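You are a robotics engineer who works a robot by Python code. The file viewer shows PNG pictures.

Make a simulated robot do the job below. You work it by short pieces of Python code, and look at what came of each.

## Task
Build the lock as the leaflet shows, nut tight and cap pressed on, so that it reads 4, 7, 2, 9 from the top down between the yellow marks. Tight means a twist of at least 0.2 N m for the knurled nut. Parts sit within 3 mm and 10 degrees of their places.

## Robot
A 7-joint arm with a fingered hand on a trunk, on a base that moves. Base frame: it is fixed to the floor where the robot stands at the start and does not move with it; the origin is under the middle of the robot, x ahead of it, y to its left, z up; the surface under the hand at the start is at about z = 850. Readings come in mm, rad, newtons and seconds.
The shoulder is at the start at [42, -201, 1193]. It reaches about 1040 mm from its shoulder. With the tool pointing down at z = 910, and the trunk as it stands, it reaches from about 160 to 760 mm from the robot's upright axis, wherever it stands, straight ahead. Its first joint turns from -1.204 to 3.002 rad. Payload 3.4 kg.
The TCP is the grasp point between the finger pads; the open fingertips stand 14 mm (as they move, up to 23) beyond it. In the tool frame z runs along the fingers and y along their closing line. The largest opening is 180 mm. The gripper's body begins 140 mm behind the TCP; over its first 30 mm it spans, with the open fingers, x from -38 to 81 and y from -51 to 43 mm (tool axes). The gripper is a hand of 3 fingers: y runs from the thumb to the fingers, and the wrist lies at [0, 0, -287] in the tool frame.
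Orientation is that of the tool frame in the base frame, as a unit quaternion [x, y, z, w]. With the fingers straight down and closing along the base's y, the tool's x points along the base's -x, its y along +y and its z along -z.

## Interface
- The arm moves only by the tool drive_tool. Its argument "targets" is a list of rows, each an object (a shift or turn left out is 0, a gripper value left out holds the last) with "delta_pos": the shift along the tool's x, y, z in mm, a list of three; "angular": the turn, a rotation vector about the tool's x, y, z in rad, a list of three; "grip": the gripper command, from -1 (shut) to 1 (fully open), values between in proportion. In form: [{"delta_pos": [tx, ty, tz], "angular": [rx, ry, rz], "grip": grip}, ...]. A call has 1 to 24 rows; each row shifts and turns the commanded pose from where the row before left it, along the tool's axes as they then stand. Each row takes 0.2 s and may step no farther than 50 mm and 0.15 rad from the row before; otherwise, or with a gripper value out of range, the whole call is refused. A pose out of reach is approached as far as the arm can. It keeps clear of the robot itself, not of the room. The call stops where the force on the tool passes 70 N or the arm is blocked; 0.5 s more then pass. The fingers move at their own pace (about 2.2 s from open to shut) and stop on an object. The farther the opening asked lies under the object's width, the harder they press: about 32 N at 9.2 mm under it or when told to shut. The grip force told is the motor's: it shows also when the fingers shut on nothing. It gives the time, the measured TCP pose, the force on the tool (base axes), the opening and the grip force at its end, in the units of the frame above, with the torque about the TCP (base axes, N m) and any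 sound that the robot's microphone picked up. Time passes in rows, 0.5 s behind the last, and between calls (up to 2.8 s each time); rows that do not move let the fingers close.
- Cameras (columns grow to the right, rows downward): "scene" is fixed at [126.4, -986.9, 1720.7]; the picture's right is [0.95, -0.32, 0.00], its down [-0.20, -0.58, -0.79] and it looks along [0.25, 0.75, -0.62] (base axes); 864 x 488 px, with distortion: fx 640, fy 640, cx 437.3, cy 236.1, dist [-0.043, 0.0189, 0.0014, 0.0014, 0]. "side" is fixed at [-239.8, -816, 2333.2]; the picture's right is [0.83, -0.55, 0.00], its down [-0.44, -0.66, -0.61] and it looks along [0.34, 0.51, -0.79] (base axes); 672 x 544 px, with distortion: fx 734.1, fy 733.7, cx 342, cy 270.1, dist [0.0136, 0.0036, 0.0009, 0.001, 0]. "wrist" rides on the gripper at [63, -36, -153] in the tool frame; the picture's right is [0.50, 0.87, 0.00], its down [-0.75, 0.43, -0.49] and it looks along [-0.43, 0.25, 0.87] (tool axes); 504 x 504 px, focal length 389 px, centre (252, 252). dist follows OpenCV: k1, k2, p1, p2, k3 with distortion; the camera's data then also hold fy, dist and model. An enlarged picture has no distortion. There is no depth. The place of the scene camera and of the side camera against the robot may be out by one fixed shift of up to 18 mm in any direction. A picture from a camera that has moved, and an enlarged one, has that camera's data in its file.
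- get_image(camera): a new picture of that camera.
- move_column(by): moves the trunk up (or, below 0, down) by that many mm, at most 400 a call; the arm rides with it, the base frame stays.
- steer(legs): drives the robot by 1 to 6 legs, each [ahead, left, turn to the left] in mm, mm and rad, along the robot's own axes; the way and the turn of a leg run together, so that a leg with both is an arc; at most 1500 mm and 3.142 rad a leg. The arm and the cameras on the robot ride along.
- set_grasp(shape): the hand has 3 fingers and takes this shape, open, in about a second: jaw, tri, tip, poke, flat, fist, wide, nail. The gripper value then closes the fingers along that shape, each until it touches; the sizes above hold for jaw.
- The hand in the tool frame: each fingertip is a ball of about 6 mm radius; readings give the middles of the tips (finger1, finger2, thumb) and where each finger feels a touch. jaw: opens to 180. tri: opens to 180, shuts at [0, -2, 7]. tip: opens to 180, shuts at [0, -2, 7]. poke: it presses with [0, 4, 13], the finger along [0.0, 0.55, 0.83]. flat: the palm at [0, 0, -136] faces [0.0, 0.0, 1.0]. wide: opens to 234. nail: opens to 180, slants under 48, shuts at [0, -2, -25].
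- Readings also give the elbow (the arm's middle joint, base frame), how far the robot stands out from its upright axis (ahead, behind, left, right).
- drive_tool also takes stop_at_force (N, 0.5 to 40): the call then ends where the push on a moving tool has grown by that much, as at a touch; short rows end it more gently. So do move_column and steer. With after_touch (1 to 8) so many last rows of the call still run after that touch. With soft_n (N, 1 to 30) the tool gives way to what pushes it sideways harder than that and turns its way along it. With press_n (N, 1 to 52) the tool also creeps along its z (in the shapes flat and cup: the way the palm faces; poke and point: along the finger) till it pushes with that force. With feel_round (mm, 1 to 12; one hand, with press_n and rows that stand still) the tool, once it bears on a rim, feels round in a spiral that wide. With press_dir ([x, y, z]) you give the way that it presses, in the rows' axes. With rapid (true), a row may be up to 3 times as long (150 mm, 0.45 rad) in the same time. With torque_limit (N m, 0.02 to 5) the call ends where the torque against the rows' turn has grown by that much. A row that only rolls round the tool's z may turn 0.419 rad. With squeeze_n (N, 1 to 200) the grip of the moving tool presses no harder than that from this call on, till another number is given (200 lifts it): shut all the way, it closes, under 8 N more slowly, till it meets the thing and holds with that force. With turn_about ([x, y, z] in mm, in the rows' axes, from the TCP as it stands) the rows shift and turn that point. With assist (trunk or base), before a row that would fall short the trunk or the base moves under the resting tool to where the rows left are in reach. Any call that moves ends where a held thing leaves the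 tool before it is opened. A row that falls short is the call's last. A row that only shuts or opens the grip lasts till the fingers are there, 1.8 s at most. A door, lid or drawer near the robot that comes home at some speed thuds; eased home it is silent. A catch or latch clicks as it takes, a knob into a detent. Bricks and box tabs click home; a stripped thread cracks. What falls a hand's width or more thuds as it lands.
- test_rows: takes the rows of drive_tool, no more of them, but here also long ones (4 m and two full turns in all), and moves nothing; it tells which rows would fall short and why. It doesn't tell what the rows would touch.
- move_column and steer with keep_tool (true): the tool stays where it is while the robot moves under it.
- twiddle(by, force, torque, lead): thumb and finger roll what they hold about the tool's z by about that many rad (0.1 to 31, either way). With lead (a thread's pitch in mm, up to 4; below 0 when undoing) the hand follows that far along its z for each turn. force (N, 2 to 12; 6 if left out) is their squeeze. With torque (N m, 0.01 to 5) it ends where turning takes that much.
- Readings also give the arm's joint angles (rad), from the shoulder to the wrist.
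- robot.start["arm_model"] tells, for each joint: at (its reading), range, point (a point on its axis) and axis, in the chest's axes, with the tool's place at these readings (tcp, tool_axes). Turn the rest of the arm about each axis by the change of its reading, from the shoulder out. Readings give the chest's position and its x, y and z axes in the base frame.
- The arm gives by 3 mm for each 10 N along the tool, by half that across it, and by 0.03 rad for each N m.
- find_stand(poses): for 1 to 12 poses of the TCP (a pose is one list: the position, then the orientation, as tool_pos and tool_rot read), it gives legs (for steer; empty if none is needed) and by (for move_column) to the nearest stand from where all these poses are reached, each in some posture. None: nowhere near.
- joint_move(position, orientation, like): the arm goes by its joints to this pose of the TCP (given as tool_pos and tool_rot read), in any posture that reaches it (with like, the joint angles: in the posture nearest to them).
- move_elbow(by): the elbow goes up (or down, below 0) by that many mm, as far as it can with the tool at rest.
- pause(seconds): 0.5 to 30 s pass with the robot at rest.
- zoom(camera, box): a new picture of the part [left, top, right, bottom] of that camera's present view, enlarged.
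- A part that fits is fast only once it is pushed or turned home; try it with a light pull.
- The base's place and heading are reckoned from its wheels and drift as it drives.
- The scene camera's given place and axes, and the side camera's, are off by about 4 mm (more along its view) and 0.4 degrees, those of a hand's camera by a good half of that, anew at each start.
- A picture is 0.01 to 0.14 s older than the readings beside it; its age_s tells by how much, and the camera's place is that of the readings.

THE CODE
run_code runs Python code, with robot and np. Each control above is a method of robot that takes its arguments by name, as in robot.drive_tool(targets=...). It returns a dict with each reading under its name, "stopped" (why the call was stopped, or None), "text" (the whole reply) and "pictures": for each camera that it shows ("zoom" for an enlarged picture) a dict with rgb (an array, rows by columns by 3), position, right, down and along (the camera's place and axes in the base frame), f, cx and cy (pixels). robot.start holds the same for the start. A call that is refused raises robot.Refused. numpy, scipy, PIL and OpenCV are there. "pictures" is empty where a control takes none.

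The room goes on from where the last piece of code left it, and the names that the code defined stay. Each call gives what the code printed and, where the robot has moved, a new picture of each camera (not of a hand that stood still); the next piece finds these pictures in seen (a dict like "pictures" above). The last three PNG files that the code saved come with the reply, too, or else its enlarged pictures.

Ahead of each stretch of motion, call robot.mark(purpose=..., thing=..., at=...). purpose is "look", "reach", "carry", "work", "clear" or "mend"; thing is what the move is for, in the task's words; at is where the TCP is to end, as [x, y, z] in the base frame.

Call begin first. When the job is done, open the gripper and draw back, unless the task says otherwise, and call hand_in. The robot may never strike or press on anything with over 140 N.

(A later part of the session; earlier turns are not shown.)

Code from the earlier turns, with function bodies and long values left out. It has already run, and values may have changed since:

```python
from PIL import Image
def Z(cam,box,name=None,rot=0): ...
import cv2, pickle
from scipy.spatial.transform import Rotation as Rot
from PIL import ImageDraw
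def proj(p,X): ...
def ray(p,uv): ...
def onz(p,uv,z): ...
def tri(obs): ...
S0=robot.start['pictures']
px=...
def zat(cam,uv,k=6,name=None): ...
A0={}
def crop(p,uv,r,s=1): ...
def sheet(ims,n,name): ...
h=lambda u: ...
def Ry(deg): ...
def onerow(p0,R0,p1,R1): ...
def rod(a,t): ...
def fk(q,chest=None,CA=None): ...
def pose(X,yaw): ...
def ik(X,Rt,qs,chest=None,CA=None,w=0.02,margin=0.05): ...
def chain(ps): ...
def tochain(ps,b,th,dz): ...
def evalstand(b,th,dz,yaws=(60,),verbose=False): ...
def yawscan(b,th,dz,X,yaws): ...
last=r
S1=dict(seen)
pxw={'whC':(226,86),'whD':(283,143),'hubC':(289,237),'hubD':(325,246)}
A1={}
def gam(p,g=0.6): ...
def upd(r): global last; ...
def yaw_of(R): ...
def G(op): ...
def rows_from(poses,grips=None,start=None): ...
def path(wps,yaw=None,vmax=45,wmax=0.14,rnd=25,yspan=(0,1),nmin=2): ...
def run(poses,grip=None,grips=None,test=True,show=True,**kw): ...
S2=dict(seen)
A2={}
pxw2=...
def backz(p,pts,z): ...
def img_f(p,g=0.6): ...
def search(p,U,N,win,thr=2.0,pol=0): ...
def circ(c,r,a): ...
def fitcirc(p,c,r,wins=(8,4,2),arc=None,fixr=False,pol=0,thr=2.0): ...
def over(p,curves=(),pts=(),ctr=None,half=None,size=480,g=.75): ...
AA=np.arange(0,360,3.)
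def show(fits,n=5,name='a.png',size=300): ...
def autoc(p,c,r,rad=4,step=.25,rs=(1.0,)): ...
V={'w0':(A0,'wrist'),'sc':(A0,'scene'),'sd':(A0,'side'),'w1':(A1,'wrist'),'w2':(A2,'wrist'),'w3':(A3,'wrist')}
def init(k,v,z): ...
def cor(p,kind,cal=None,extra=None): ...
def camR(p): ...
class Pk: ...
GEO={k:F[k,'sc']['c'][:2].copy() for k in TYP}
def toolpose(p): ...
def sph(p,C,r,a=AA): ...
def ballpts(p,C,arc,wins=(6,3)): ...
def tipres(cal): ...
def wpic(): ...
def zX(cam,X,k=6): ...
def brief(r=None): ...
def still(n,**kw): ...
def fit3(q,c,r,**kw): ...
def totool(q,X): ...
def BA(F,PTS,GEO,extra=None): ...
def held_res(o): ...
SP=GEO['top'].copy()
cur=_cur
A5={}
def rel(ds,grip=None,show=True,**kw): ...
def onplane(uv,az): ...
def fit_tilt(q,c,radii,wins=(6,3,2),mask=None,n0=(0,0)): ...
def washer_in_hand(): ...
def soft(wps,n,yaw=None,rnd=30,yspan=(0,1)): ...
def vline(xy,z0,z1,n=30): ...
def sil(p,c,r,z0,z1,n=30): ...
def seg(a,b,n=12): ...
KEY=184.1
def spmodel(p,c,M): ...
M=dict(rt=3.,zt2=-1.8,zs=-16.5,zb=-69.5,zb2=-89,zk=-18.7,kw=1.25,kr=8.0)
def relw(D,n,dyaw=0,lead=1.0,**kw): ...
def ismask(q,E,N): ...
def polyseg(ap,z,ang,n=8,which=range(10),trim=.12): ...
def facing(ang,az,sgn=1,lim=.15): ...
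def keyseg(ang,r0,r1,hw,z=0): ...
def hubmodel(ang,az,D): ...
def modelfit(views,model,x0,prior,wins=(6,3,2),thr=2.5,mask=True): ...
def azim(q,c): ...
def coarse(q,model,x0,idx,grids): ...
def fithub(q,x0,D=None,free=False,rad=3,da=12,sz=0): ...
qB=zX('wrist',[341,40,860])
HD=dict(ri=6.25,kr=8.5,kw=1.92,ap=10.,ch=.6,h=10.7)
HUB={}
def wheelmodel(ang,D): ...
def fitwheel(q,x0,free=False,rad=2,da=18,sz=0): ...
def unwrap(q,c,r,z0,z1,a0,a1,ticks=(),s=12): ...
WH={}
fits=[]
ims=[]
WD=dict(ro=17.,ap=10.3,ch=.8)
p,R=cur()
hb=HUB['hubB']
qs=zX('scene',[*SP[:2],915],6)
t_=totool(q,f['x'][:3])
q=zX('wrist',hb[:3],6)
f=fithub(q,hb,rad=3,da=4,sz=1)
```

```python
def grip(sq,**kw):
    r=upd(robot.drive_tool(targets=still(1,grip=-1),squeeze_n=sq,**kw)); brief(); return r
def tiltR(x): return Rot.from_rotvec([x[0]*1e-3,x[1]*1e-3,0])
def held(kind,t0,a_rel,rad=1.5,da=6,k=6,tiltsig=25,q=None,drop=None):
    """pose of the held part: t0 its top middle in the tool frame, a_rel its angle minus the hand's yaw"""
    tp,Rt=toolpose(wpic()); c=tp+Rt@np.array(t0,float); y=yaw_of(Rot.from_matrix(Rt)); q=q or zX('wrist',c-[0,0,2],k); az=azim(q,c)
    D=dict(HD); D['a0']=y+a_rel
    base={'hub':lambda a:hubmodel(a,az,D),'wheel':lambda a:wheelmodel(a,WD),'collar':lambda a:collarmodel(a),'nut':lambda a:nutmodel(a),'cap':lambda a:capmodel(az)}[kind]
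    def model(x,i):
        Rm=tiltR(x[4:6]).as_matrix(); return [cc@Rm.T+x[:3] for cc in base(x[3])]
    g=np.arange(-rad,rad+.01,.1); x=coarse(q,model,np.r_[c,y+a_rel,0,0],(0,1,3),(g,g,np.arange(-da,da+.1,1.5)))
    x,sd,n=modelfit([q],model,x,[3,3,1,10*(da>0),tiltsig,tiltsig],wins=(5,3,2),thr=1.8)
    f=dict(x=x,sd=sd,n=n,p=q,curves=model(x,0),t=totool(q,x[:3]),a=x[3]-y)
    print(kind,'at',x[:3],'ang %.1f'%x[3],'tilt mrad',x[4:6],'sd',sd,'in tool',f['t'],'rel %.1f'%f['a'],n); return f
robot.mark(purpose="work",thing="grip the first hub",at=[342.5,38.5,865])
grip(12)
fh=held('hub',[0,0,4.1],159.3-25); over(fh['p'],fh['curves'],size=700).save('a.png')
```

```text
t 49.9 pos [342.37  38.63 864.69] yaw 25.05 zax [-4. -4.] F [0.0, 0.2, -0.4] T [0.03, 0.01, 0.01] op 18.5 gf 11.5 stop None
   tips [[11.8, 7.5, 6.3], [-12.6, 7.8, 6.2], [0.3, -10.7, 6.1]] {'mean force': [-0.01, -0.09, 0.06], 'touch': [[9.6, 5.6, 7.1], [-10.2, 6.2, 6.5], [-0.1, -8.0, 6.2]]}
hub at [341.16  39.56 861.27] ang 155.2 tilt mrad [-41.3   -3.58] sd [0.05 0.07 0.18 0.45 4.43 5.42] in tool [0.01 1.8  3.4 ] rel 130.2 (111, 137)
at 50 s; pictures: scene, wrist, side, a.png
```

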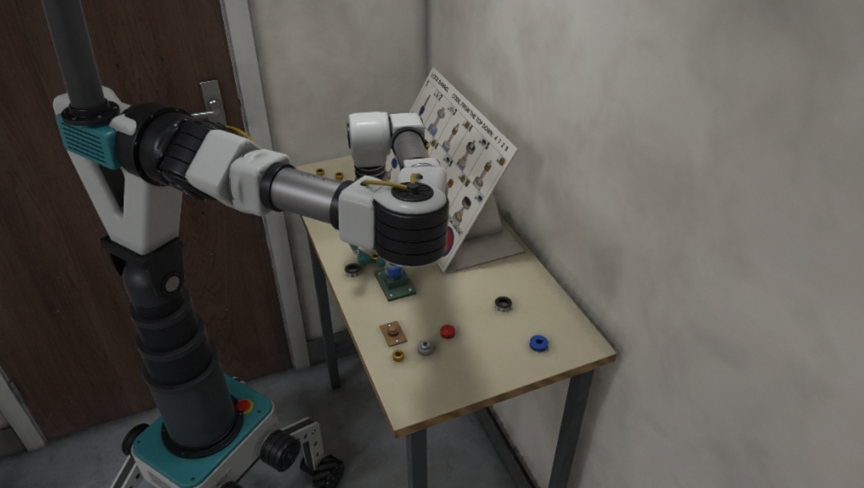

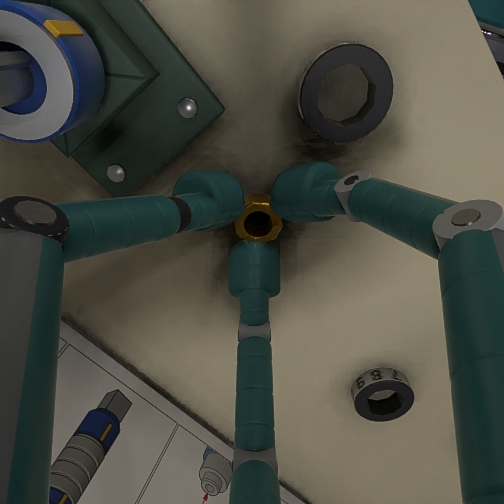

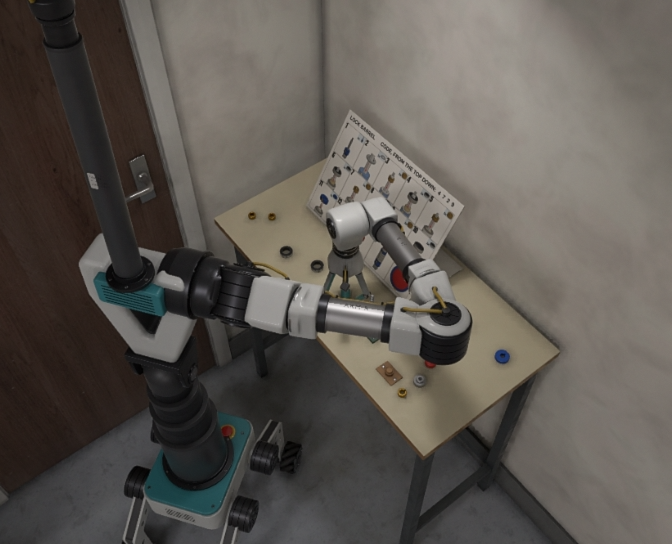

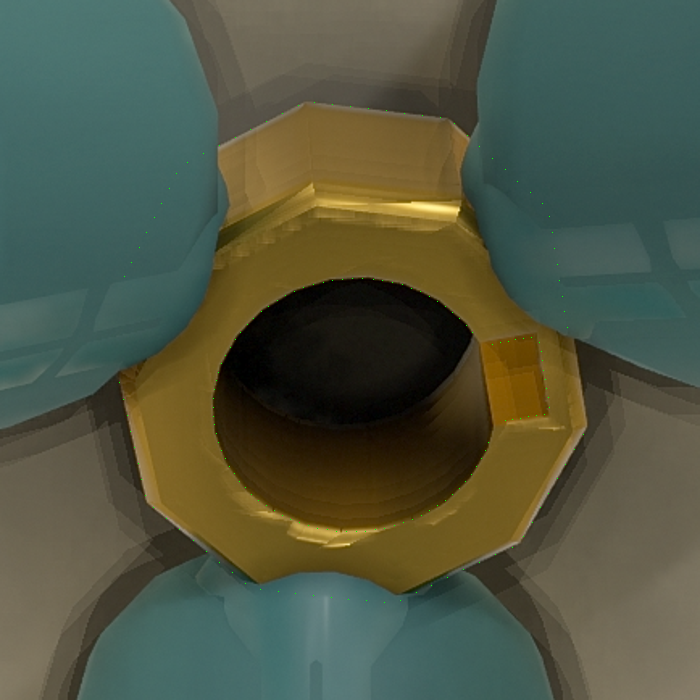

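```python
def refit(q,kind,x0,tiltsig=40):
    az=azim(q,x0); D=dict(HD); D['a0']=x0[3]
    base={'hub':lambda a:hubmodel(a,az,D),'wheel':lambda a:wheelmodel(a,WD)}[kind]
    def model(x,i):
        Rm=tiltR(x[4:6]).as_matrix(); return [cc@Rm.T+x[:3] for cc in base(x[3])]
    return modelfit([q],model,np.r_[x0[:4],0,0],[3,3,1,10,tiltsig,tiltsig],wins=(4,3,2),thr=1.8)
print('flat hub as a check',refit(f['p'],'hub',f['x'])[0])
def carry(f,ang,ztop,via=(),zc=None,vmax=32,yspan=(.1,.9),xy=None):
    """take the held part over the spindle, its top at ztop and its angle at ang"""
    p,R=cur(); yaw=ang-f['a']; yaw=(yaw+75)%360-75; xy=SP[:2] if xy is None else xy
    tg=np.r_[xy,ztop]-Ry(yaw).apply(f['t']); zc=zc or tg[2]+8
    d=tg[:2]-p[:2]; L=np.linalg.norm(d); d/=L
    wps=[[p[0],p[1],p[2]+35]]+list(via)+[[*(tg[:2]-d*min(70,L*.8)),zc],[*tg[:2],zc],tg]
    return run(path(wps,yaw,vmax=vmax,rnd=30,yspan=yspan))
def spfit(zmax=956,k=4,zc=925,blue=True,c0=None):
    """the spindle's axis from shaft, key and base, in the wrist camera's present frame"""
    q=zX('wrist',[*SP[:2],zc],k); c0=SP if c0 is None else c0; az=azim(q,c0)
    def model(x,i):
        c=x[:3]; L=sil(q,c,6,c[2]-66+STACK,zmax+c[2]-SP[2],25)
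        if blue: L=L+[circ(c+[0,0,-69.5],17,az+np.arange(-100,101,4.)),circ(c+[0,0,-89.4],17,az+np.arange(-70,71,4.))]
        return L
    g=np.arange(-3,3.01,.15); x=coarse(q,model,np.r_[c0,0],(0,1,3),(g,g,[0]))
    x,sd,n=modelfit([q],model,x,[3,3,.6,0],wins=(5,3,2),thr=1.8); print('spindle',x[:3],sd[:3],n)
    return dict(x=x[:3],p=q,curves=model(x,0))
STACK=0
robot.mark(purpose="carry",thing="first hub",at=[float(SP[0]),float(SP[1]),919])
carry(fh,KEY,987,vmax=25)
fh=held('hub',fh['t'],fh['a']); fs=spfit()
sheet([over(fh['p'],fh['curves'],size=700),over(fs['p'],fs['curves'],ctr=(252,252),half=250,size=700)],2,'a.png')
```

```text
flat hub as a check [342.41  37.54 860.52 159.33  -9.98  10.39]
t 52.4 pos [361.13 -47.9  989.17] yaw 53.61 zax [4. 0.] F [-0.2, 0.4, -0.6] T [-0.01, 0.0, 0.03] op 19.8 gf 11.6 stop None
   tips [[11.8, 7.5, 6.3], [-12.7, 7.8, 6.8], [-0.3, -11.9, 5.6]] {'touch': [[9.0, 7.2, 7.3], [-9.5, 6.7, 5.7], [0.1, -8.2, 5.2]]}
hub at [359.48 -46.86 986.14] ang 186.5 tilt mrad [-32.82 -43.19] sd [0.02 0.12 0.26 0.49 5.49 8.89] in tool [0.13 2.26 3.09] rel 133.0 (96, 131)
spindle [359.68 -47.34 971.74] [0.03 0.11 0.51] (98, 115)
at 52 s; pictures: scene, wrist, side, a.png
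```

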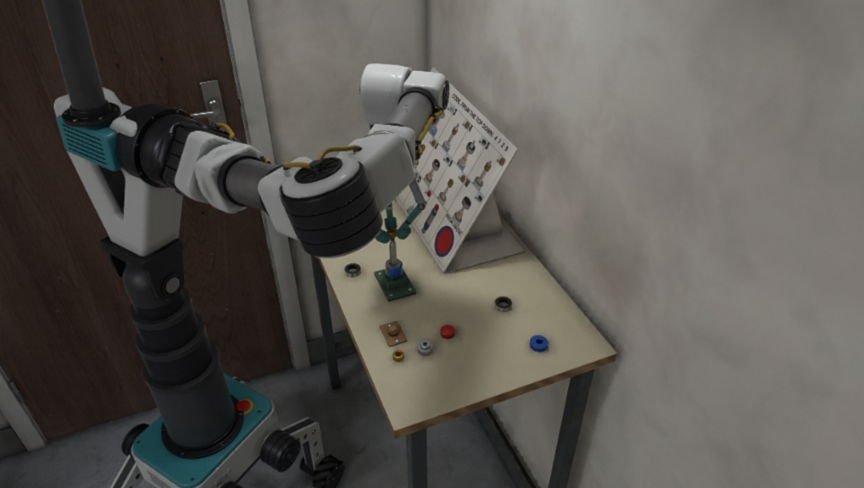

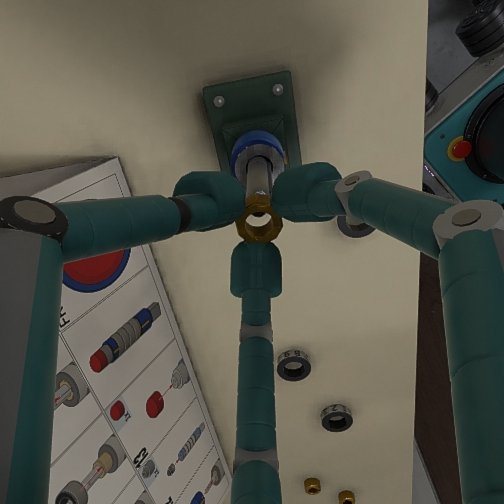

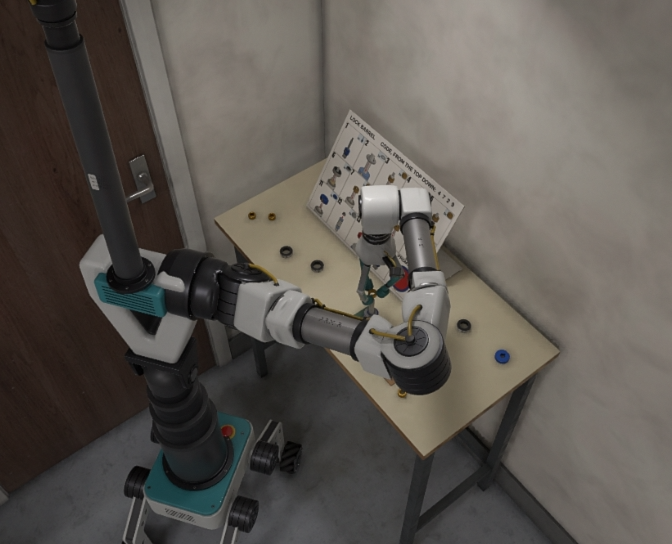

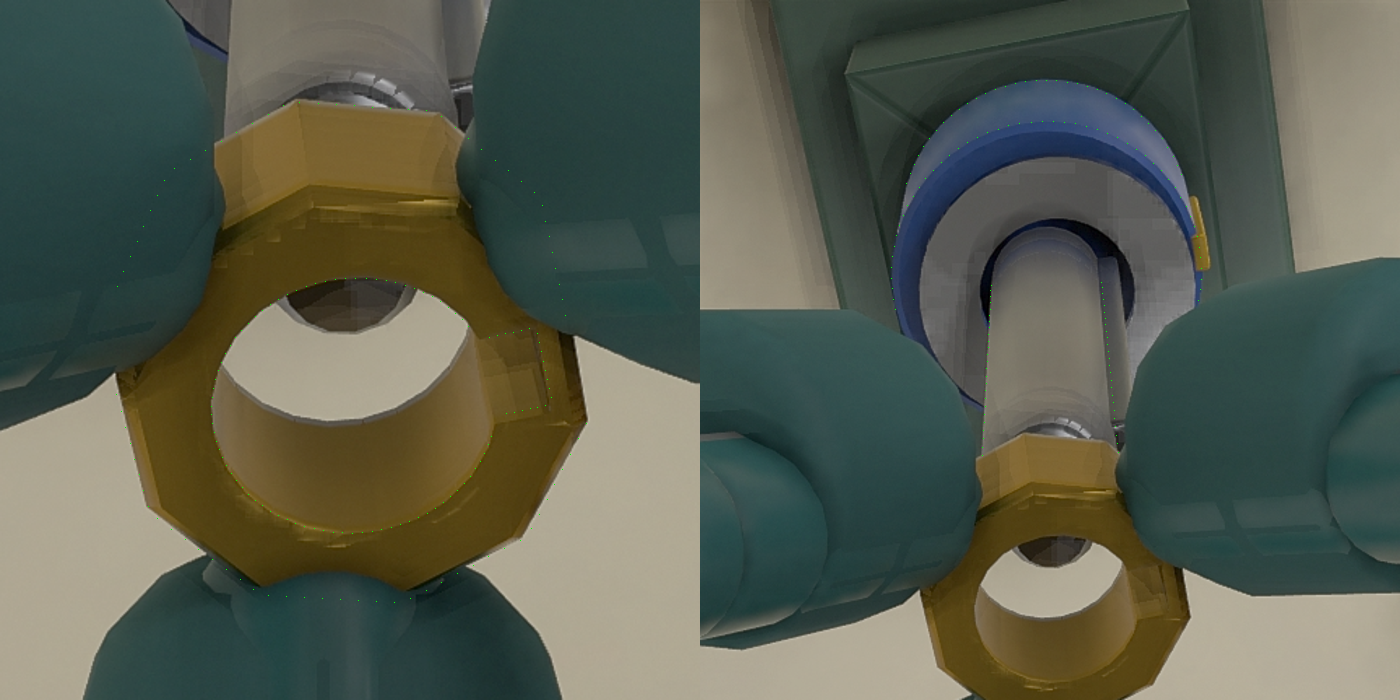

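```python
HD=dict(ri=6.25,kr=8.5,kw=1.92,ap=10.,ch=.6,h=10.7,hb=10.1)
def hubmodel(ang,az,D):
    a0=D.get('a0',ang); aa=np.arange(25,336,4.)
    c=[circ([0,0,0],D['ri'],ang+aa)]+keyseg(ang,D['ri']+.2,D['kr'],D['kw'])
    c+=polyseg(D['ap'],-D['ch'],ang,which=facing(a0,az,-1))+polyseg(D['ap'],-D['h']+D['ch'],ang,which=facing(a0,az,1))
    if D.get('bore',True): c+=[circ([0,0,-D['hb']],D['ri'],az+180+np.arange(-56,57,3.))]
    return c
flat=[f['p'],qB,A5['sp']]
ims=[]
for q_,x0 in zip(flat,[f['x'][:4],[343.4,36.9,860.3,159.3],[341.3,35.6,860.3,159.3]]):
    ff=fithub(q_,np.r_[x0[:2],860.3,159.3],free=True,rad=1,da=2); print(ff['x'],ff['n'])
    ims.append(over(q_,ff['curves'],size=800,half=170 if q_ is flat[0] else None))
fh=held('hub',fh['t'],130.5,da=3,tiltsig=50); ims.append(over(fh['p'],fh['curves'],size=800,half=170))
sheet(ims,2,'a.png')
```

```text
[342.45  37.62 860.3  159.54   6.24   8.41   2.04  10.05   0.8   11.04  10.47] (172, 197)
[343.41  36.67 860.3  159.49   6.18   8.41   1.9    9.91   0.65  10.71  10.73] (174, 196)
[341.3   35.36 860.3  159.05   6.18   8.45   1.89   9.87   0.51  11.34  10.56] (161, 183)
hub at [359.5  -46.72 985.76] ang 186.1 tilt mrad [-51.8  -38.07] sd [0.02 0.11 0.25 0.41 3.82 4.75] in tool [-0.    2.34  3.48] rel 132.6 (97, 147)
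at 52 s; pictures: a.png
```

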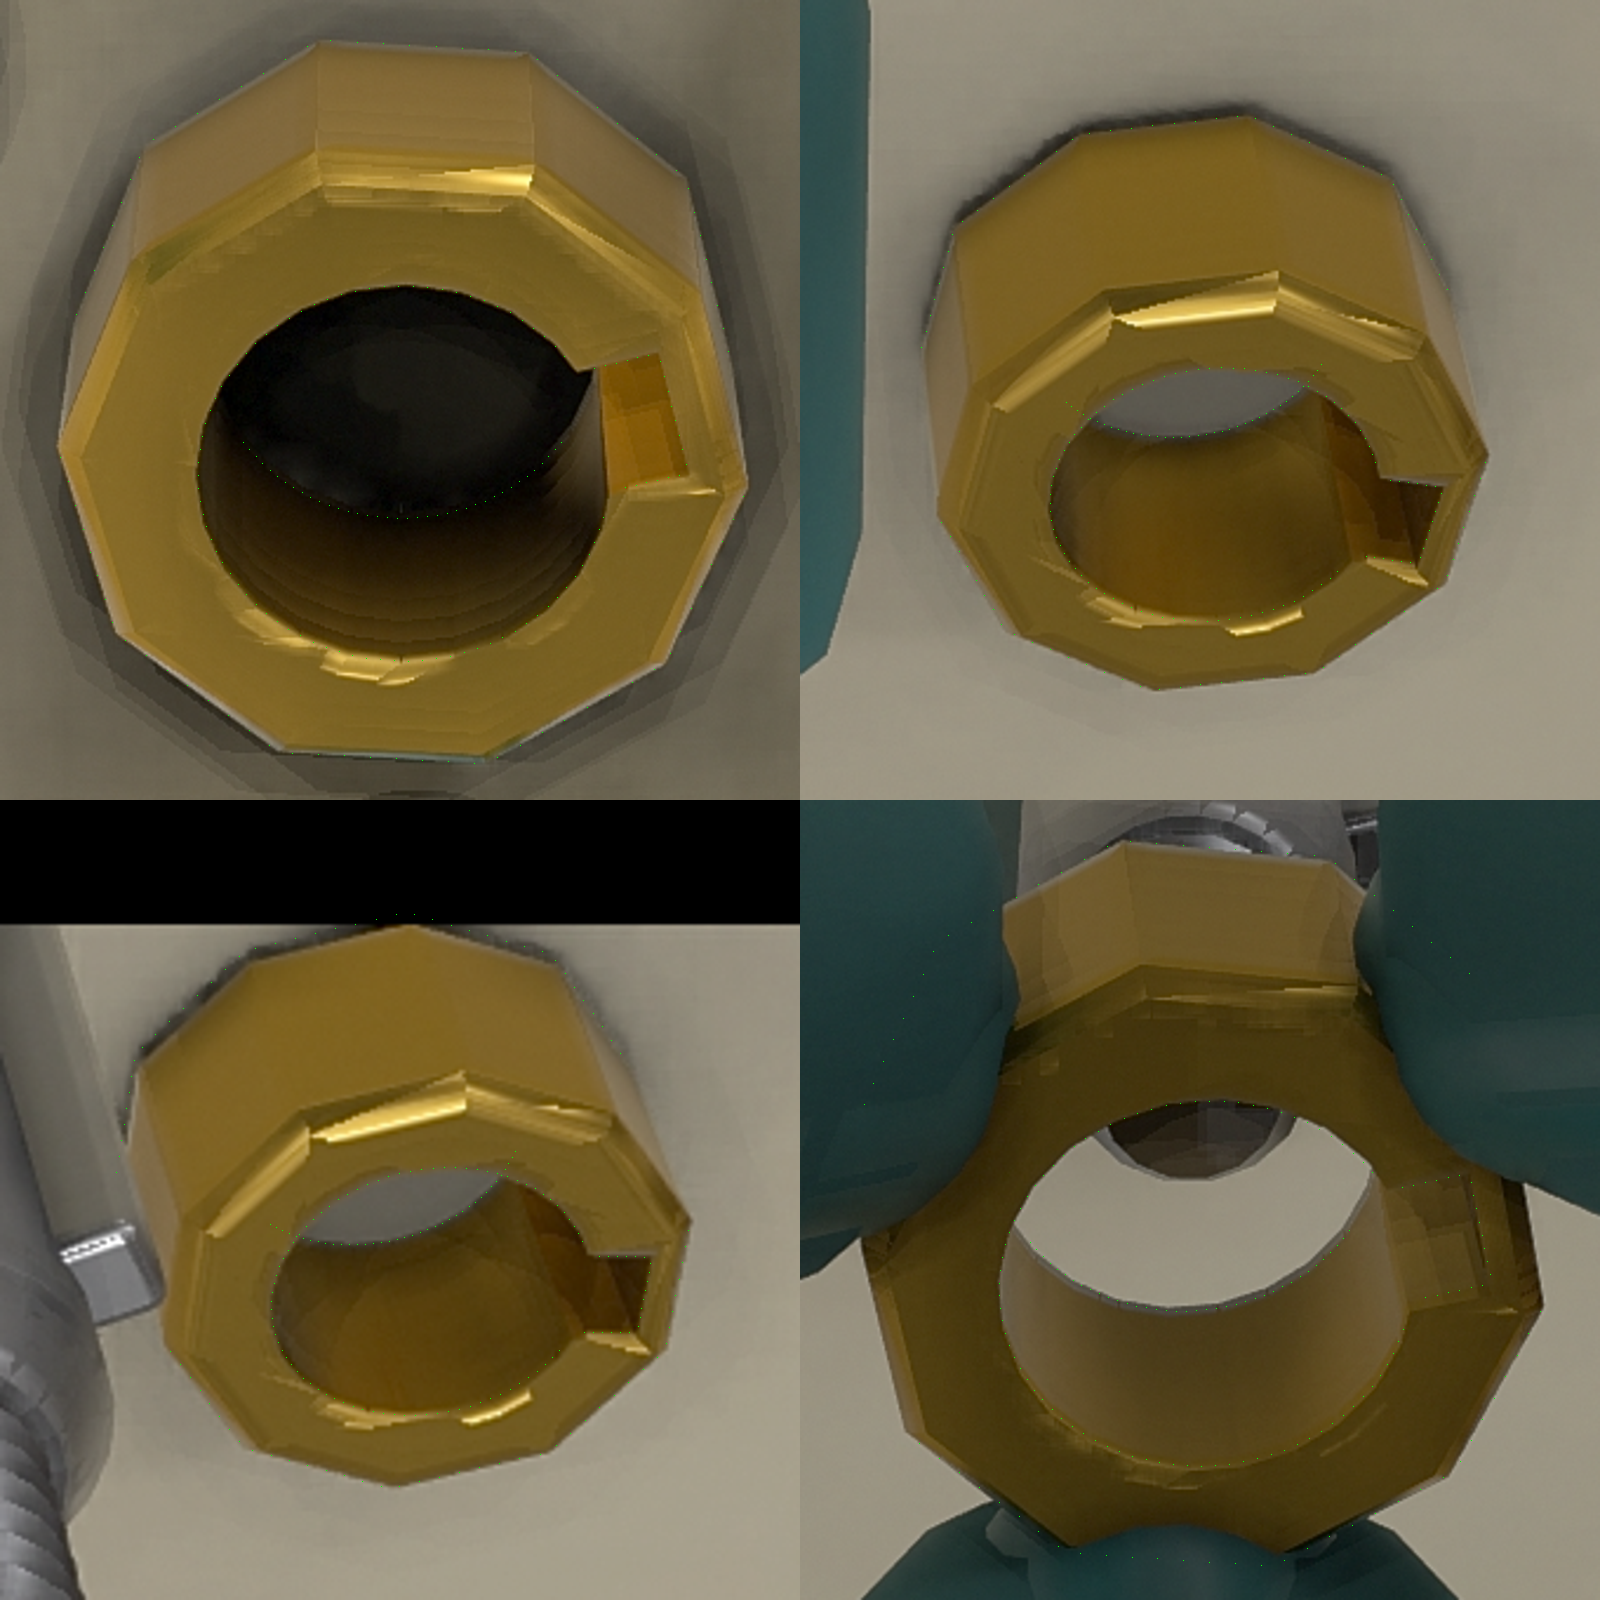

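```python
HD=dict(ri=6.22,kr=8.43,kw=1.95,ap=10.,ch=.75,h=11.,hb=10.55)
for k in HUB: HUB[k][2]=860.6
def over(p,curves=(),pts=(),ctr=None,half=None,size=480,g=.7):
    im=Image.fromarray(gam(p,g)['rgb'])
    if ctr is None:
        allp=np.vstack([proj(p,c) for c in curves]); ctr=(allp.min(0)+allp.max(0))/2; half=half or (allp.max(0)-allp.min(0)).max()*.65
    l,t=int(ctr[0]-half),int(ctr[1]-half); w=int(2*half); s=size/w
    im=im.crop((l,t,l+w,t+w)).resize((size,size),Image.BICUBIC); d=ImageDraw.Draw(im)
    f=lambda U:[((u+.5-l)*s-.5,(v+.5-t)*s-.5) for u,v in U]
    for c in curves:
        for u,v in f(proj(p,c)): d.ellipse((u-1,v-1,u+1,v+1),fill=(255,0,255))
    return im
def align(f,xy,ztop,ang,n=6,lead=.6,level=1.,**kw):
    """move the held part (fit f) so that its top middle is at xy, ztop, upright, at angle ang"""
    tp,Rt=toolpose(f['p']); x=f['x']; R=Rot.from_matrix(Rt)
    rv=(Rot.from_euler('z',((ang-x[3]+180)%360-180) if ang is not None else 0,degrees=True)*tiltR(-level*x[4:6])).as_rotvec()
    D=np.r_[xy[:2],ztop]-x[:3]; u=np.arange(1,n+1)/n; s=(1-np.cos(np.pi*u))/2*.7+.3*u; ul=np.minimum(u/lead,1); sl=(1-np.cos(np.pi*ul))/2*.5+.5*ul
    poses=[]
    for a,b in zip(s,sl):
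        Rc=Rot.from_rotvec(rv*b); poses.append((x[:3]+[D[0]*b,D[1]*b,D[2]*a]+Rc.apply(tp-x[:3]),Rc*R))
    print('shift',D,'turn deg',np.degrees(rv))
    rows=rows_from(poses,start=(tp,R)); r=upd(robot.drive_tool(targets=rows,**kw)); brief(); return r
def tipfit(c0=None,rad=2.5):
    c0=SP if c0 is None else c0; q=zX('wrist',c0+[0,0,-4],6); az=azim(q,c0)
    def model(x,i): return [circ(x[:3],2.98,AA),circ(x[:3]+[0,0,-1.8],4,az+np.r_[np.arange(-110,111,5.)])]
    g=np.arange(-rad,rad+.01,.1); x=coarse(q,model,np.r_[c0,0],(0,1,3),(g,g,[0]))
    x,sd,n=modelfit([q],model,x,[3,3,.3,0],wins=(3,2),thr=1.5); print('tip',x[:3],n)
    return dict(x=x[:3],p=q,curves=model(x,0))
fh=held('hub',fh['t'],131.5,da=3,tiltsig=50)
align(fh,fs['x'],969.3,KEY,n=7,stop_at_force=4)
HD['bore']=False
HDk=dict(HD)
fh=held('hub',fh['t'],fh['a'],da=3,tiltsig=30); ft=tipfit()
sheet([over(fh['p'],fh['curves']+ft['curves']*0,size=800),over(ft['p'],spmodel(ft['p'],ft['x'],M),ctr=(252,252),half=200,size=800)],2,'a.png')
```

```text
hub at [359.47 -47.08 986.55] ang 183.1 tilt mrad [-46.18 -53.8 ] sd [0.02 0.12 0.26 0.36 2.09 2.94] in tool [0.31 2.14 2.69] rel 129.6 (125, 165)
shift [  0.21  -0.25 -17.25] turn deg [2.62 3.11 0.97]
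t 54.2 pos [361.5  -48.96 972.24] yaw 54.53 zax [-54.  48.] F [1.2, -0.2, 0.1] T [0.04, -0.04, 0.01] op 18.7 gf 12.1 stop None
   tips [[12.5, 8.4, 6.7], [-12.7, 7.8, 6.8], [0.2, -12.0, 5.8]] {'touch': [[7.8, 7.5, 6.9], [-9.9, 6.7, 6.6], [0.5, -7.3, 5.6]]}
hub at [360.27 -47.81 968.79] ang 184.5 tilt mrad [30.31 30.  ] sd [0.02 0.13 0.26 0.53 4.79 8.06] in tool [-0.21  2.04  3.56] rel 130.0 (78, 112)
tip [360.81 -47.36 971.67] (148, 158)
at 54 s; pictures: scene, wrist, side, a.png
```

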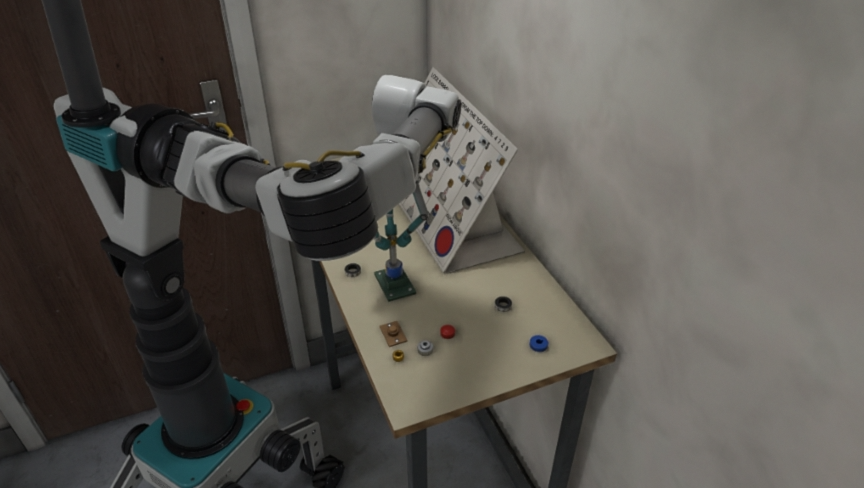

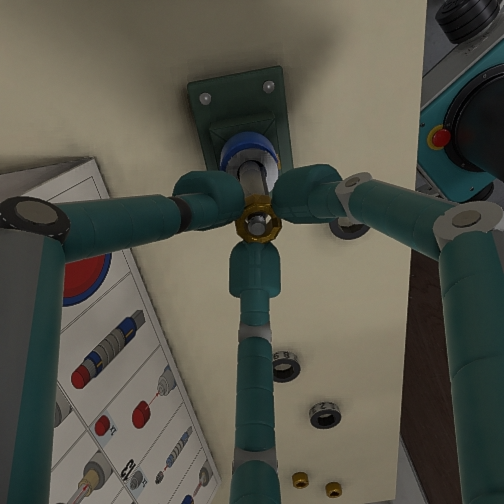

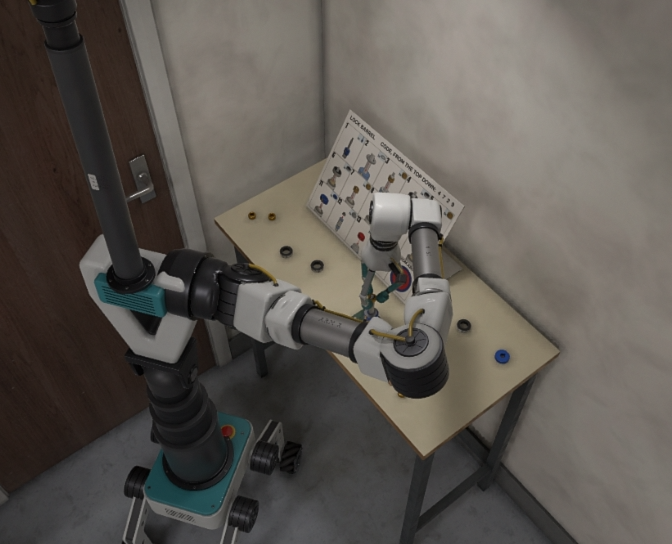

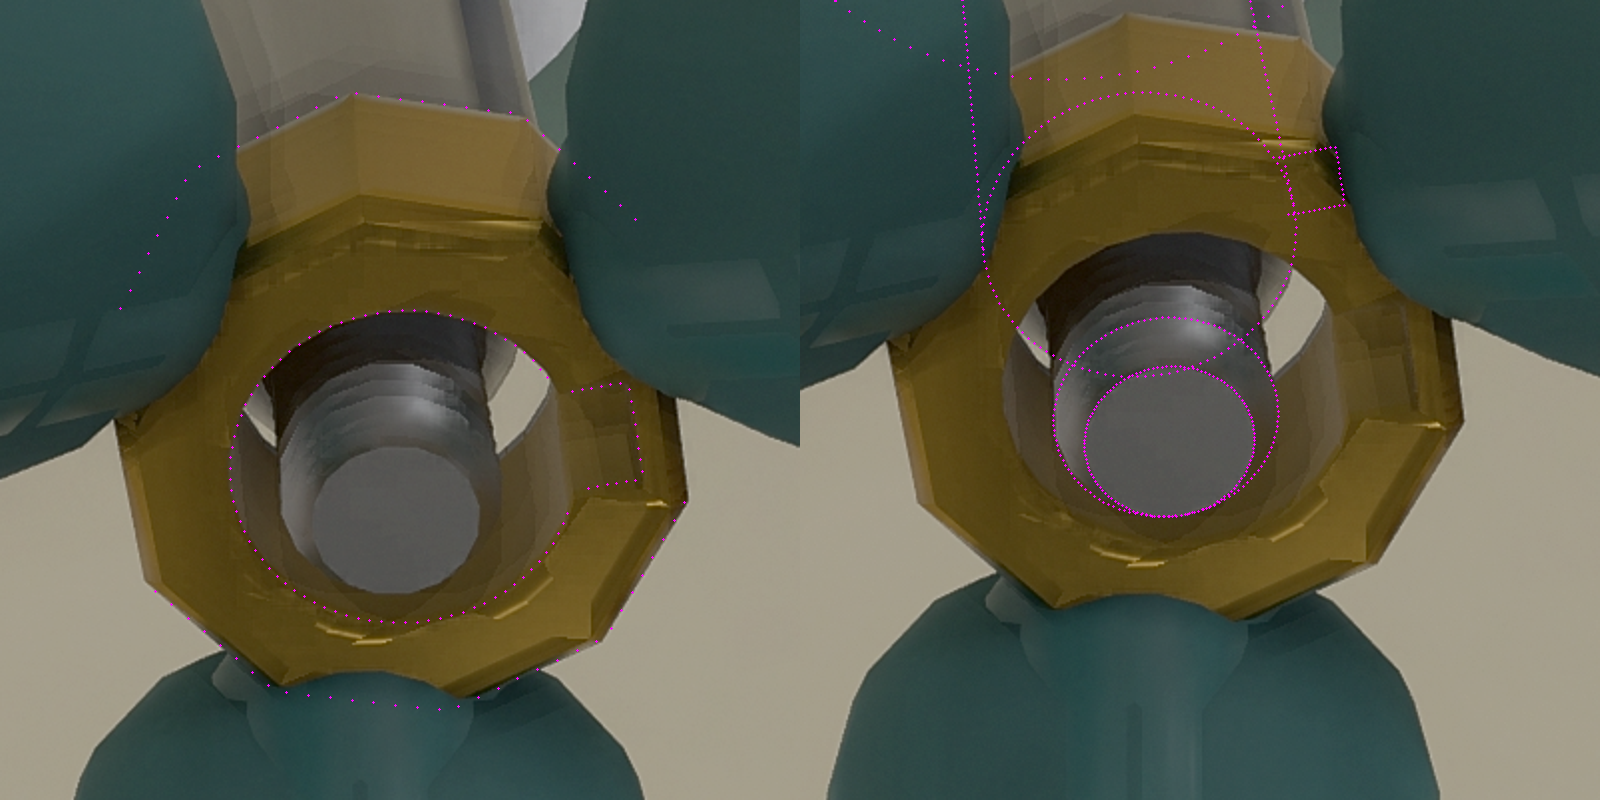

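```python
def held(kind,t0,a_rel,tl=None,rad=1.5,da=6,k=6,tiltsig=40,q=None,zsig=1,bore=True):
    """pose of the held part: t0 its top middle in the tool frame, a_rel its angle minus the hand's yaw, tl its up axis in the tool frame"""
    tp,Rt=toolpose(wpic()); c=tp+Rt@np.array(t0,float); y=yaw_of(Rot.from_matrix(Rt)); q=q or zX('wrist',c-[0,0,2],k); az=azim(q,c)
    D=dict(HD); D['a0']=y+a_rel; D['bore']=bore
    base={'hub':lambda a:hubmodel(a,az,D),'wheel':lambda a:wheelmodel2(a,az,y+a_rel,bore),'collar':lambda a:collarmodel(a,az,bore),'nut':lambda a:nutmodel(az,bore),'cap':lambda a:capmodel(az)}[kind]
    def model(x,i):
        Rm=tiltR(x[4:6]).as_matrix(); return [cc@Rm.T+x[:3] for cc in base(x[3])]
    if tl is None: starts=[(0,0),(40,0),(-40,0),(0,40),(0,-40),(40,40),(-40,-40),(40,-40),(-40,40)]
    else: n_=Rt@tl; starts=[(-n_[1]*1e3,n_[0]*1e3)]
    best=None; g=np.arange(-rad,rad+.01,.1)
    for s0 in starts:
        x=coarse(q,model,np.r_[c,y+a_rel,s0],(0,1,3),(g,g,np.arange(-da,da+.1,1.5)))
        x,sd,n=modelfit([q],model,x,[3,3,zsig,10*(da>0),tiltsig,tiltsig],wins=(4,3,2),thr=1.8)
        if best is None or n[0]>best[2][0]: best=(x,sd,n)
    x,sd,n=best
    f=dict(x=x,sd=sd,n=n,p=q,curves=model(x,0),t=totool(q,x[:3]),a=x[3]-y,tl=tiltR(x[4:6]).apply([0,0,1])@Rt,kind=kind)
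    print(kind,'at',x[:3],'ang %.1f'%x[3],'tilt mrad',x[4:6],'in tool',f['t'],'rel %.1f'%f['a'],n); return f
def again(f,**kw): return held(f['kind'],f['t'],f['a'],tl=f['tl'],**{**dict(da=3,tiltsig=8,rad=1),**kw})
tp,Rt=toolpose(wpic())
fh=held('hub',[.31,2.14,2.9],129.8,tl=np.array([0,0,1])@Rt,da=3,tiltsig=6,bore=False,zsig=.2)
print('error',ft['x']-fh['x'][:3])
align(fh,ft['x'],959.5,KEY,n=6,lead=.35,level=0,stop_at_force=5)
fh=again(fh,bore=False,zsig=.2); ft=tipfit()
sheet([over(fh['p'],fh['curves'],size=800),over(ft['p'],spmodel(ft['p'],ft['x'],M),ctr=(252,252),half=240,size=800)],2,'a.png')
```

```text
hub at [360.33 -48.2  969.42] ang 183.4 tilt mrad [0.25 1.45] in tool [0.06 1.81 2.9 ] rel 128.9 (72, 104)
error [0.49 0.84 2.25]
shift [ 0.49  0.84 -9.92] turn deg [0.   0.   0.75]
t 55.7 pos [362.03 -47.27 963.66] yaw 55.40 zax [-47.  45.] F [-0.2, 0.4, -0.8] T [0.03, -0.02, -0.02] op 18.7 gf 11.4 stop None
   tips [[12.5, 8.4, 6.7], [-13.1, 7.9, 6.5], [0.2, -12.0, 5.8]] {'touch': [[8.8, 6.5, 7.0], [-9.2, 7.2, 6.0], [-1.3, -8.4, 6.2]]}
hub at [359.75 -46.77 959.8 ] ang 186.3 tilt mrad [ 3.72 -1.88] in tool [0.3  1.94 2.96] rel 131.0 (66, 98)
tip [359.37 -46.23 971.63] (96, 113)
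at 56 s; pictures: scene, wrist, side, a.png
```

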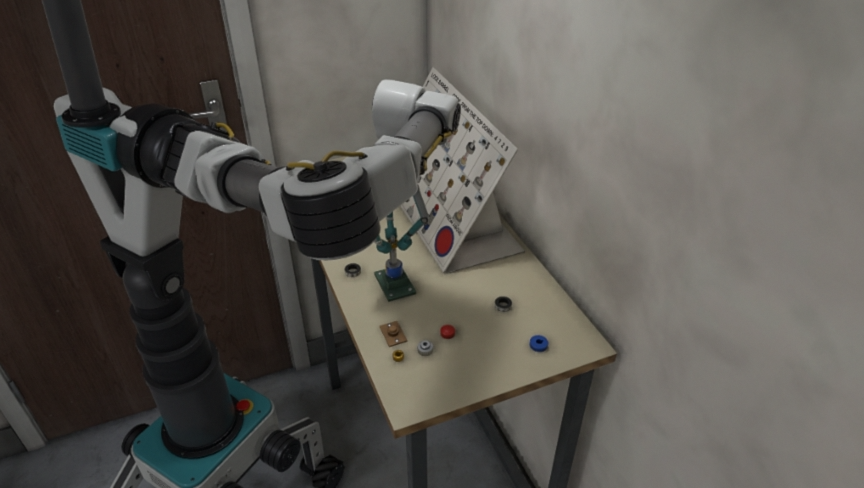

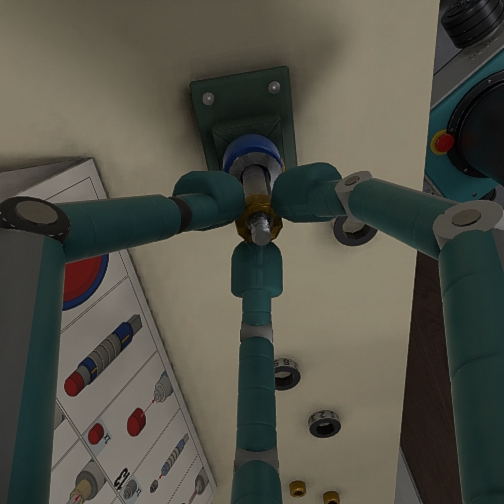

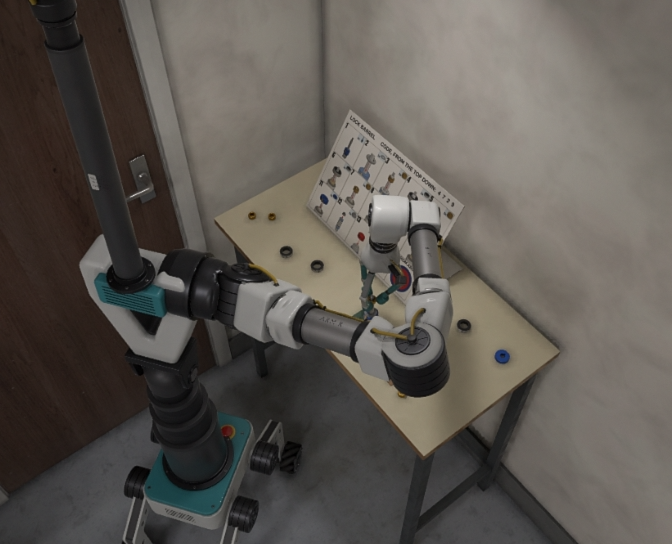

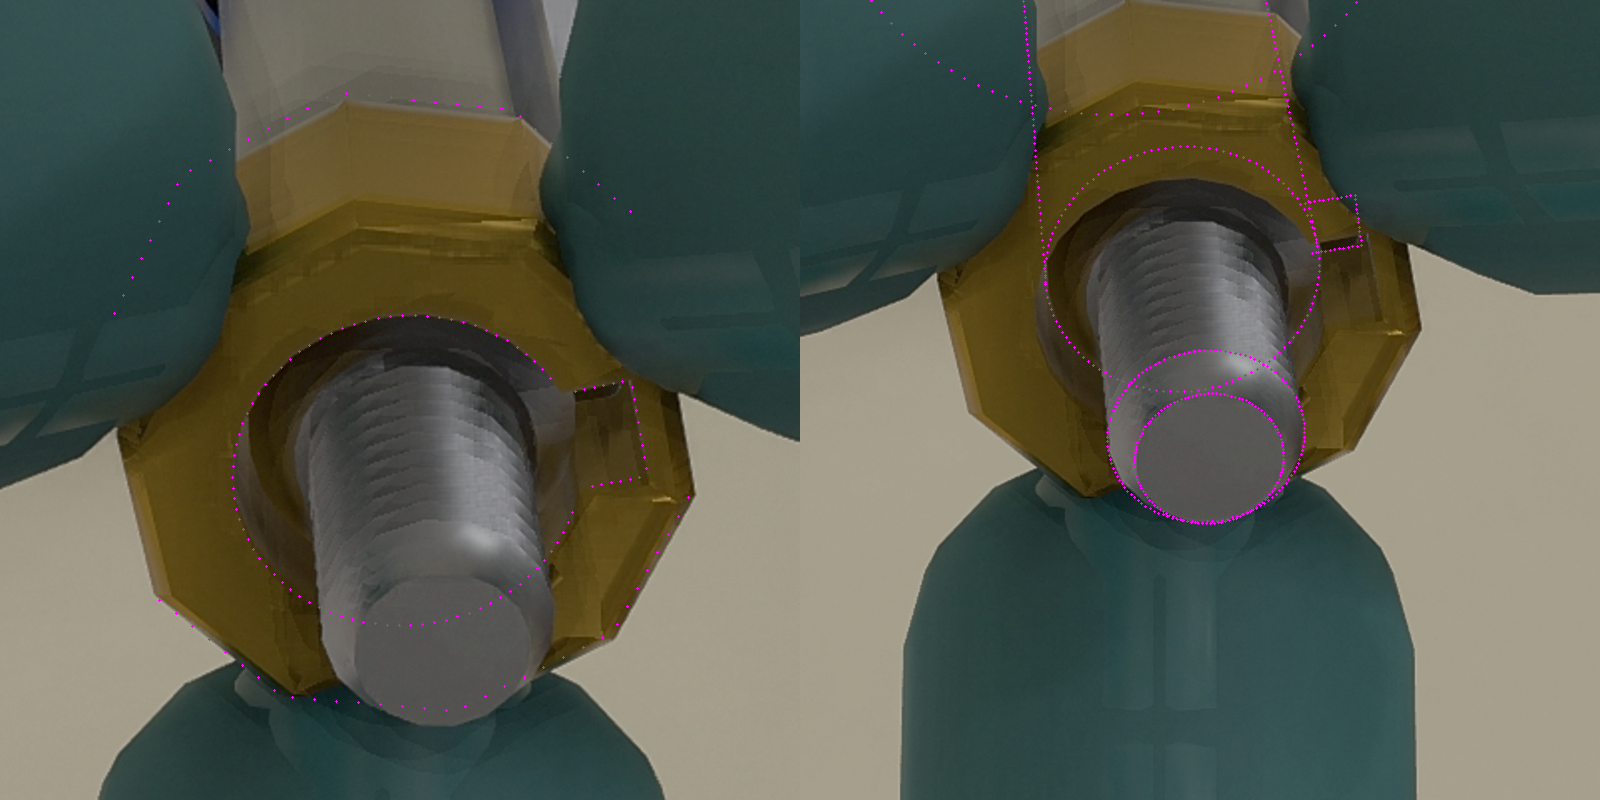

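```python
relw([-.1,.2,-45.5],12,dyaw=-1,lead=.3,stop_at_force=4)
fh=again(fh,bore=False,zsig=.4)
q=zX('scene',[*SP[:2],915],6)
sheet([over(fh['p'],fh['curves'],size=700,half=240),over(q,[circ([*SP[:2],904.8],15,AA)],half=120,size=700)],2,'a.png')
```

```text
t 58.8 pos [361.96 -47.52 919.29] yaw 54.47 zax [-49.  45.] F [0.2, -0.6, 1.9] T [-0.03, -0.02, -0.02] op 18.3 gf 11.7 stop stopped in row 12: the force on the tool changed by as much as was asked; the commanded pose now lies on the row's line, as far along as the tool got
   tips [[12.3, 8.3, 6.0], [-13.1, 7.9, 6.5], [0.2, -12.0, 5.8]] {'touch': [[8.9, 7.4, 6.0], [-9.4, 7.7, 5.7], [0.5, -7.3, 6.5]], 'stopped in row 12': "the force on the tool changed by as much as was asked; the commanded pose now lies on the row's line, as far along as the tool got"}
hub at [360.23 -46.37 915.63] ang 184.0 tilt mrad [1.95 5.53] in tool [-0.04  2.06  3.09] rel 129.5 (55, 83)
at 59 s; pictures: scene, wrist, side, a.png
```

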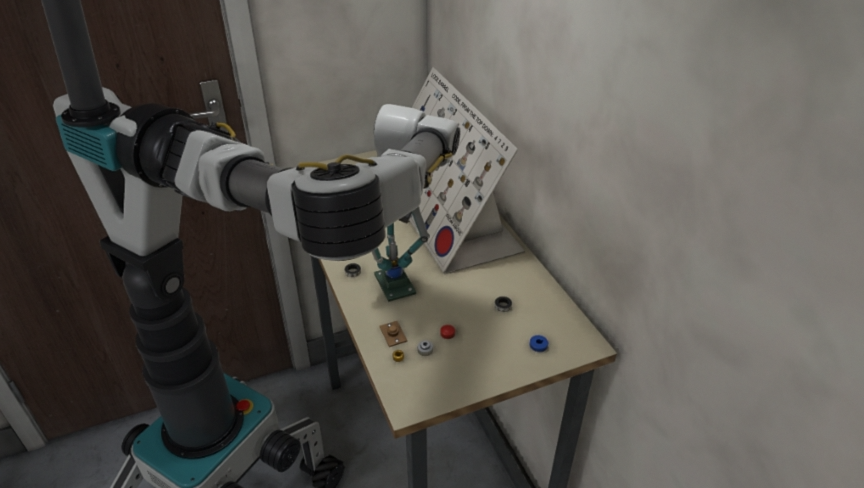

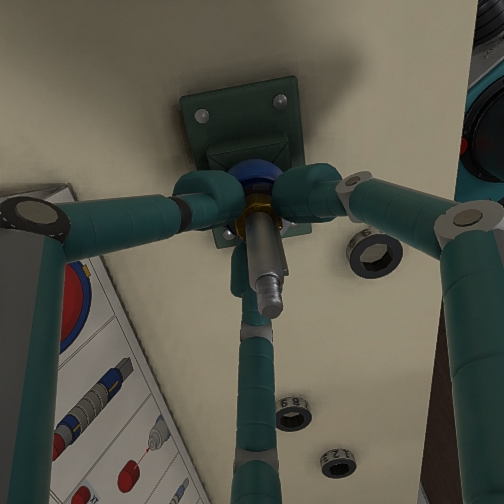

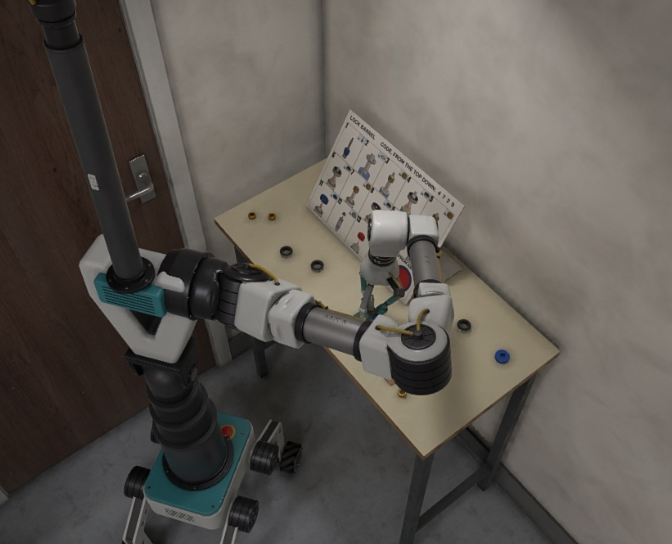

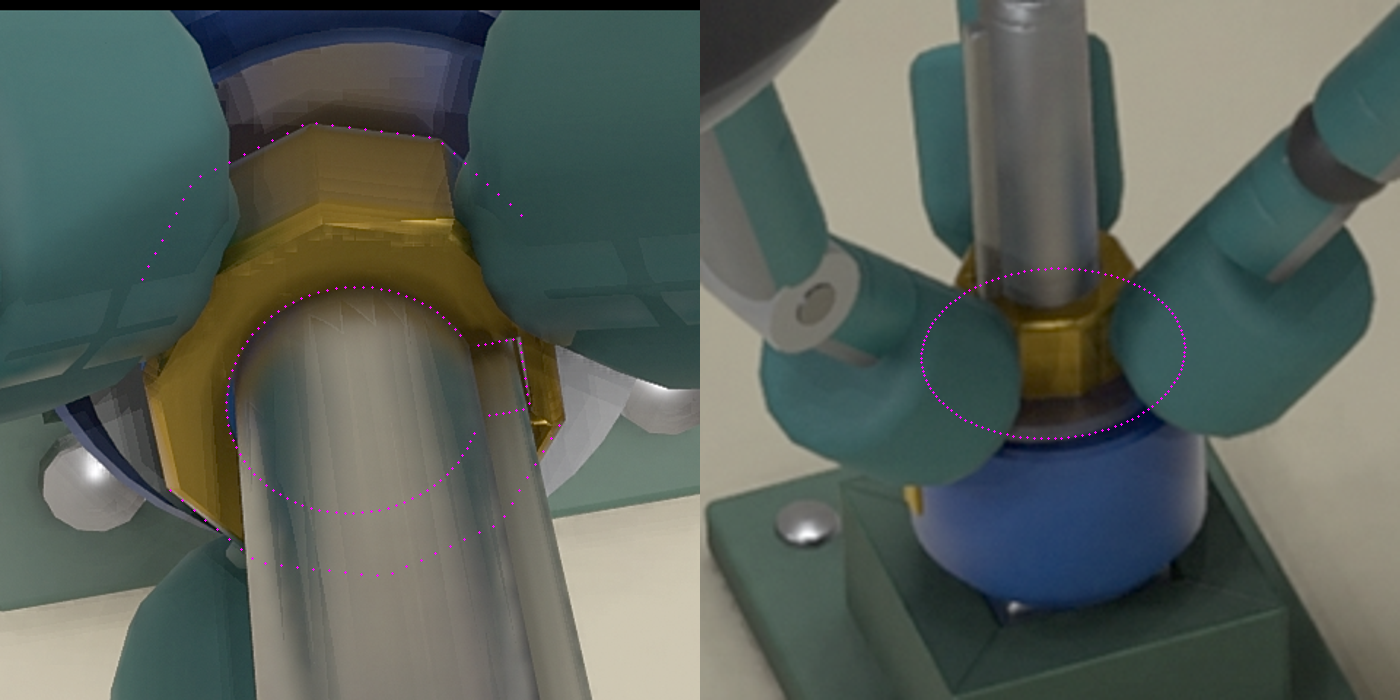

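```python
def wheelmodel2(ang,az,a0,bore=True):
    c=[circ([0,0,-WD['ch']],WD['ro'],np.arange(0,360,3.))]+polyseg(WD['ap'],0,ang)+[circ([0,0,-WD['hb']],WD['ro'],az+np.arange(-60,61,3.))]
    if bore: c+=polyseg(WD['ap'],-WD['h'],ang,which=facing(a0,az,-1,.4))
    return c
WD.update(h=10.,hb=9.3)
def wheelmodel(ang,D): return [circ([0,0,-D['ch']],D['ro'],np.arange(0,360,4.))]+polyseg(D['ap'],0,ang)
def leave_and_go(thing,nxt,X,yaw,op,zc=996,zh=890,op_rel=None,via=(),vmax=42,yspan=(.12,.85)):
    p,R=cur(); robot.mark(purpose="clear",thing=thing,at=[float(p[0]),float(p[1]),float(zc)])
    upd(robot.drive_tool(targets=still(1,grip=G(op_rel or op))))
    robot.mark(purpose="reach",thing=nxt,at=[float(X[0]),float(X[1]),865])
    d=np.array(X[:2])-p[:2]; L=np.linalg.norm(d); d/=L
    wps=[[p[0],p[1],zc+6],[*(p[:2]+d*min(70,L*.4)),zc+6]]+list(via)+[[X[0],X[1],min(zh+50,zc)],[X[0],X[1],zh]]
    P=path(wps,yaw,vmax=vmax,rnd=25,yspan=yspan); gs=[None]*len(P)
    if op_rel and op_rel!=op: gs[min(6,len(P)-1)]=G(op)
    return run(P,grips=gs)
w_=WH['whD']
leave_and_go('first hub','wheel for the 9',w_,40,46)
fw=held('wheel',totool(cor(wpic(),'w'),[w_[0],w_[1],860]),170.6-40,tl=np.array([0,0,-1.]),rad=3,da=3,tiltsig=5,k=5)
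over(fw['p'],fw['curves'],size=800).save('a.png')
```

```text
t 63.4 pos [304.28 257.07 892.05] yaw 40.10 zax [-7.  0.] F [-0.3, 0.9, -1.2] T [0.02, -0.02, 0.01] op 46.5 gf 0.1 stop None
   tips [[25.3, 15.3, 8.0], [-26.9, 13.4, 6.3], [0.6, -29.9, 7.2]] {}
wheel at [304.06 257.55 860.21] ang 170.6 tilt mrad [-6.56  9.92] in tool [-1.26  0.22 31.89] rel 130.5 (172, 251)
at 63 s; pictures: scene, wrist, side, a.png
```

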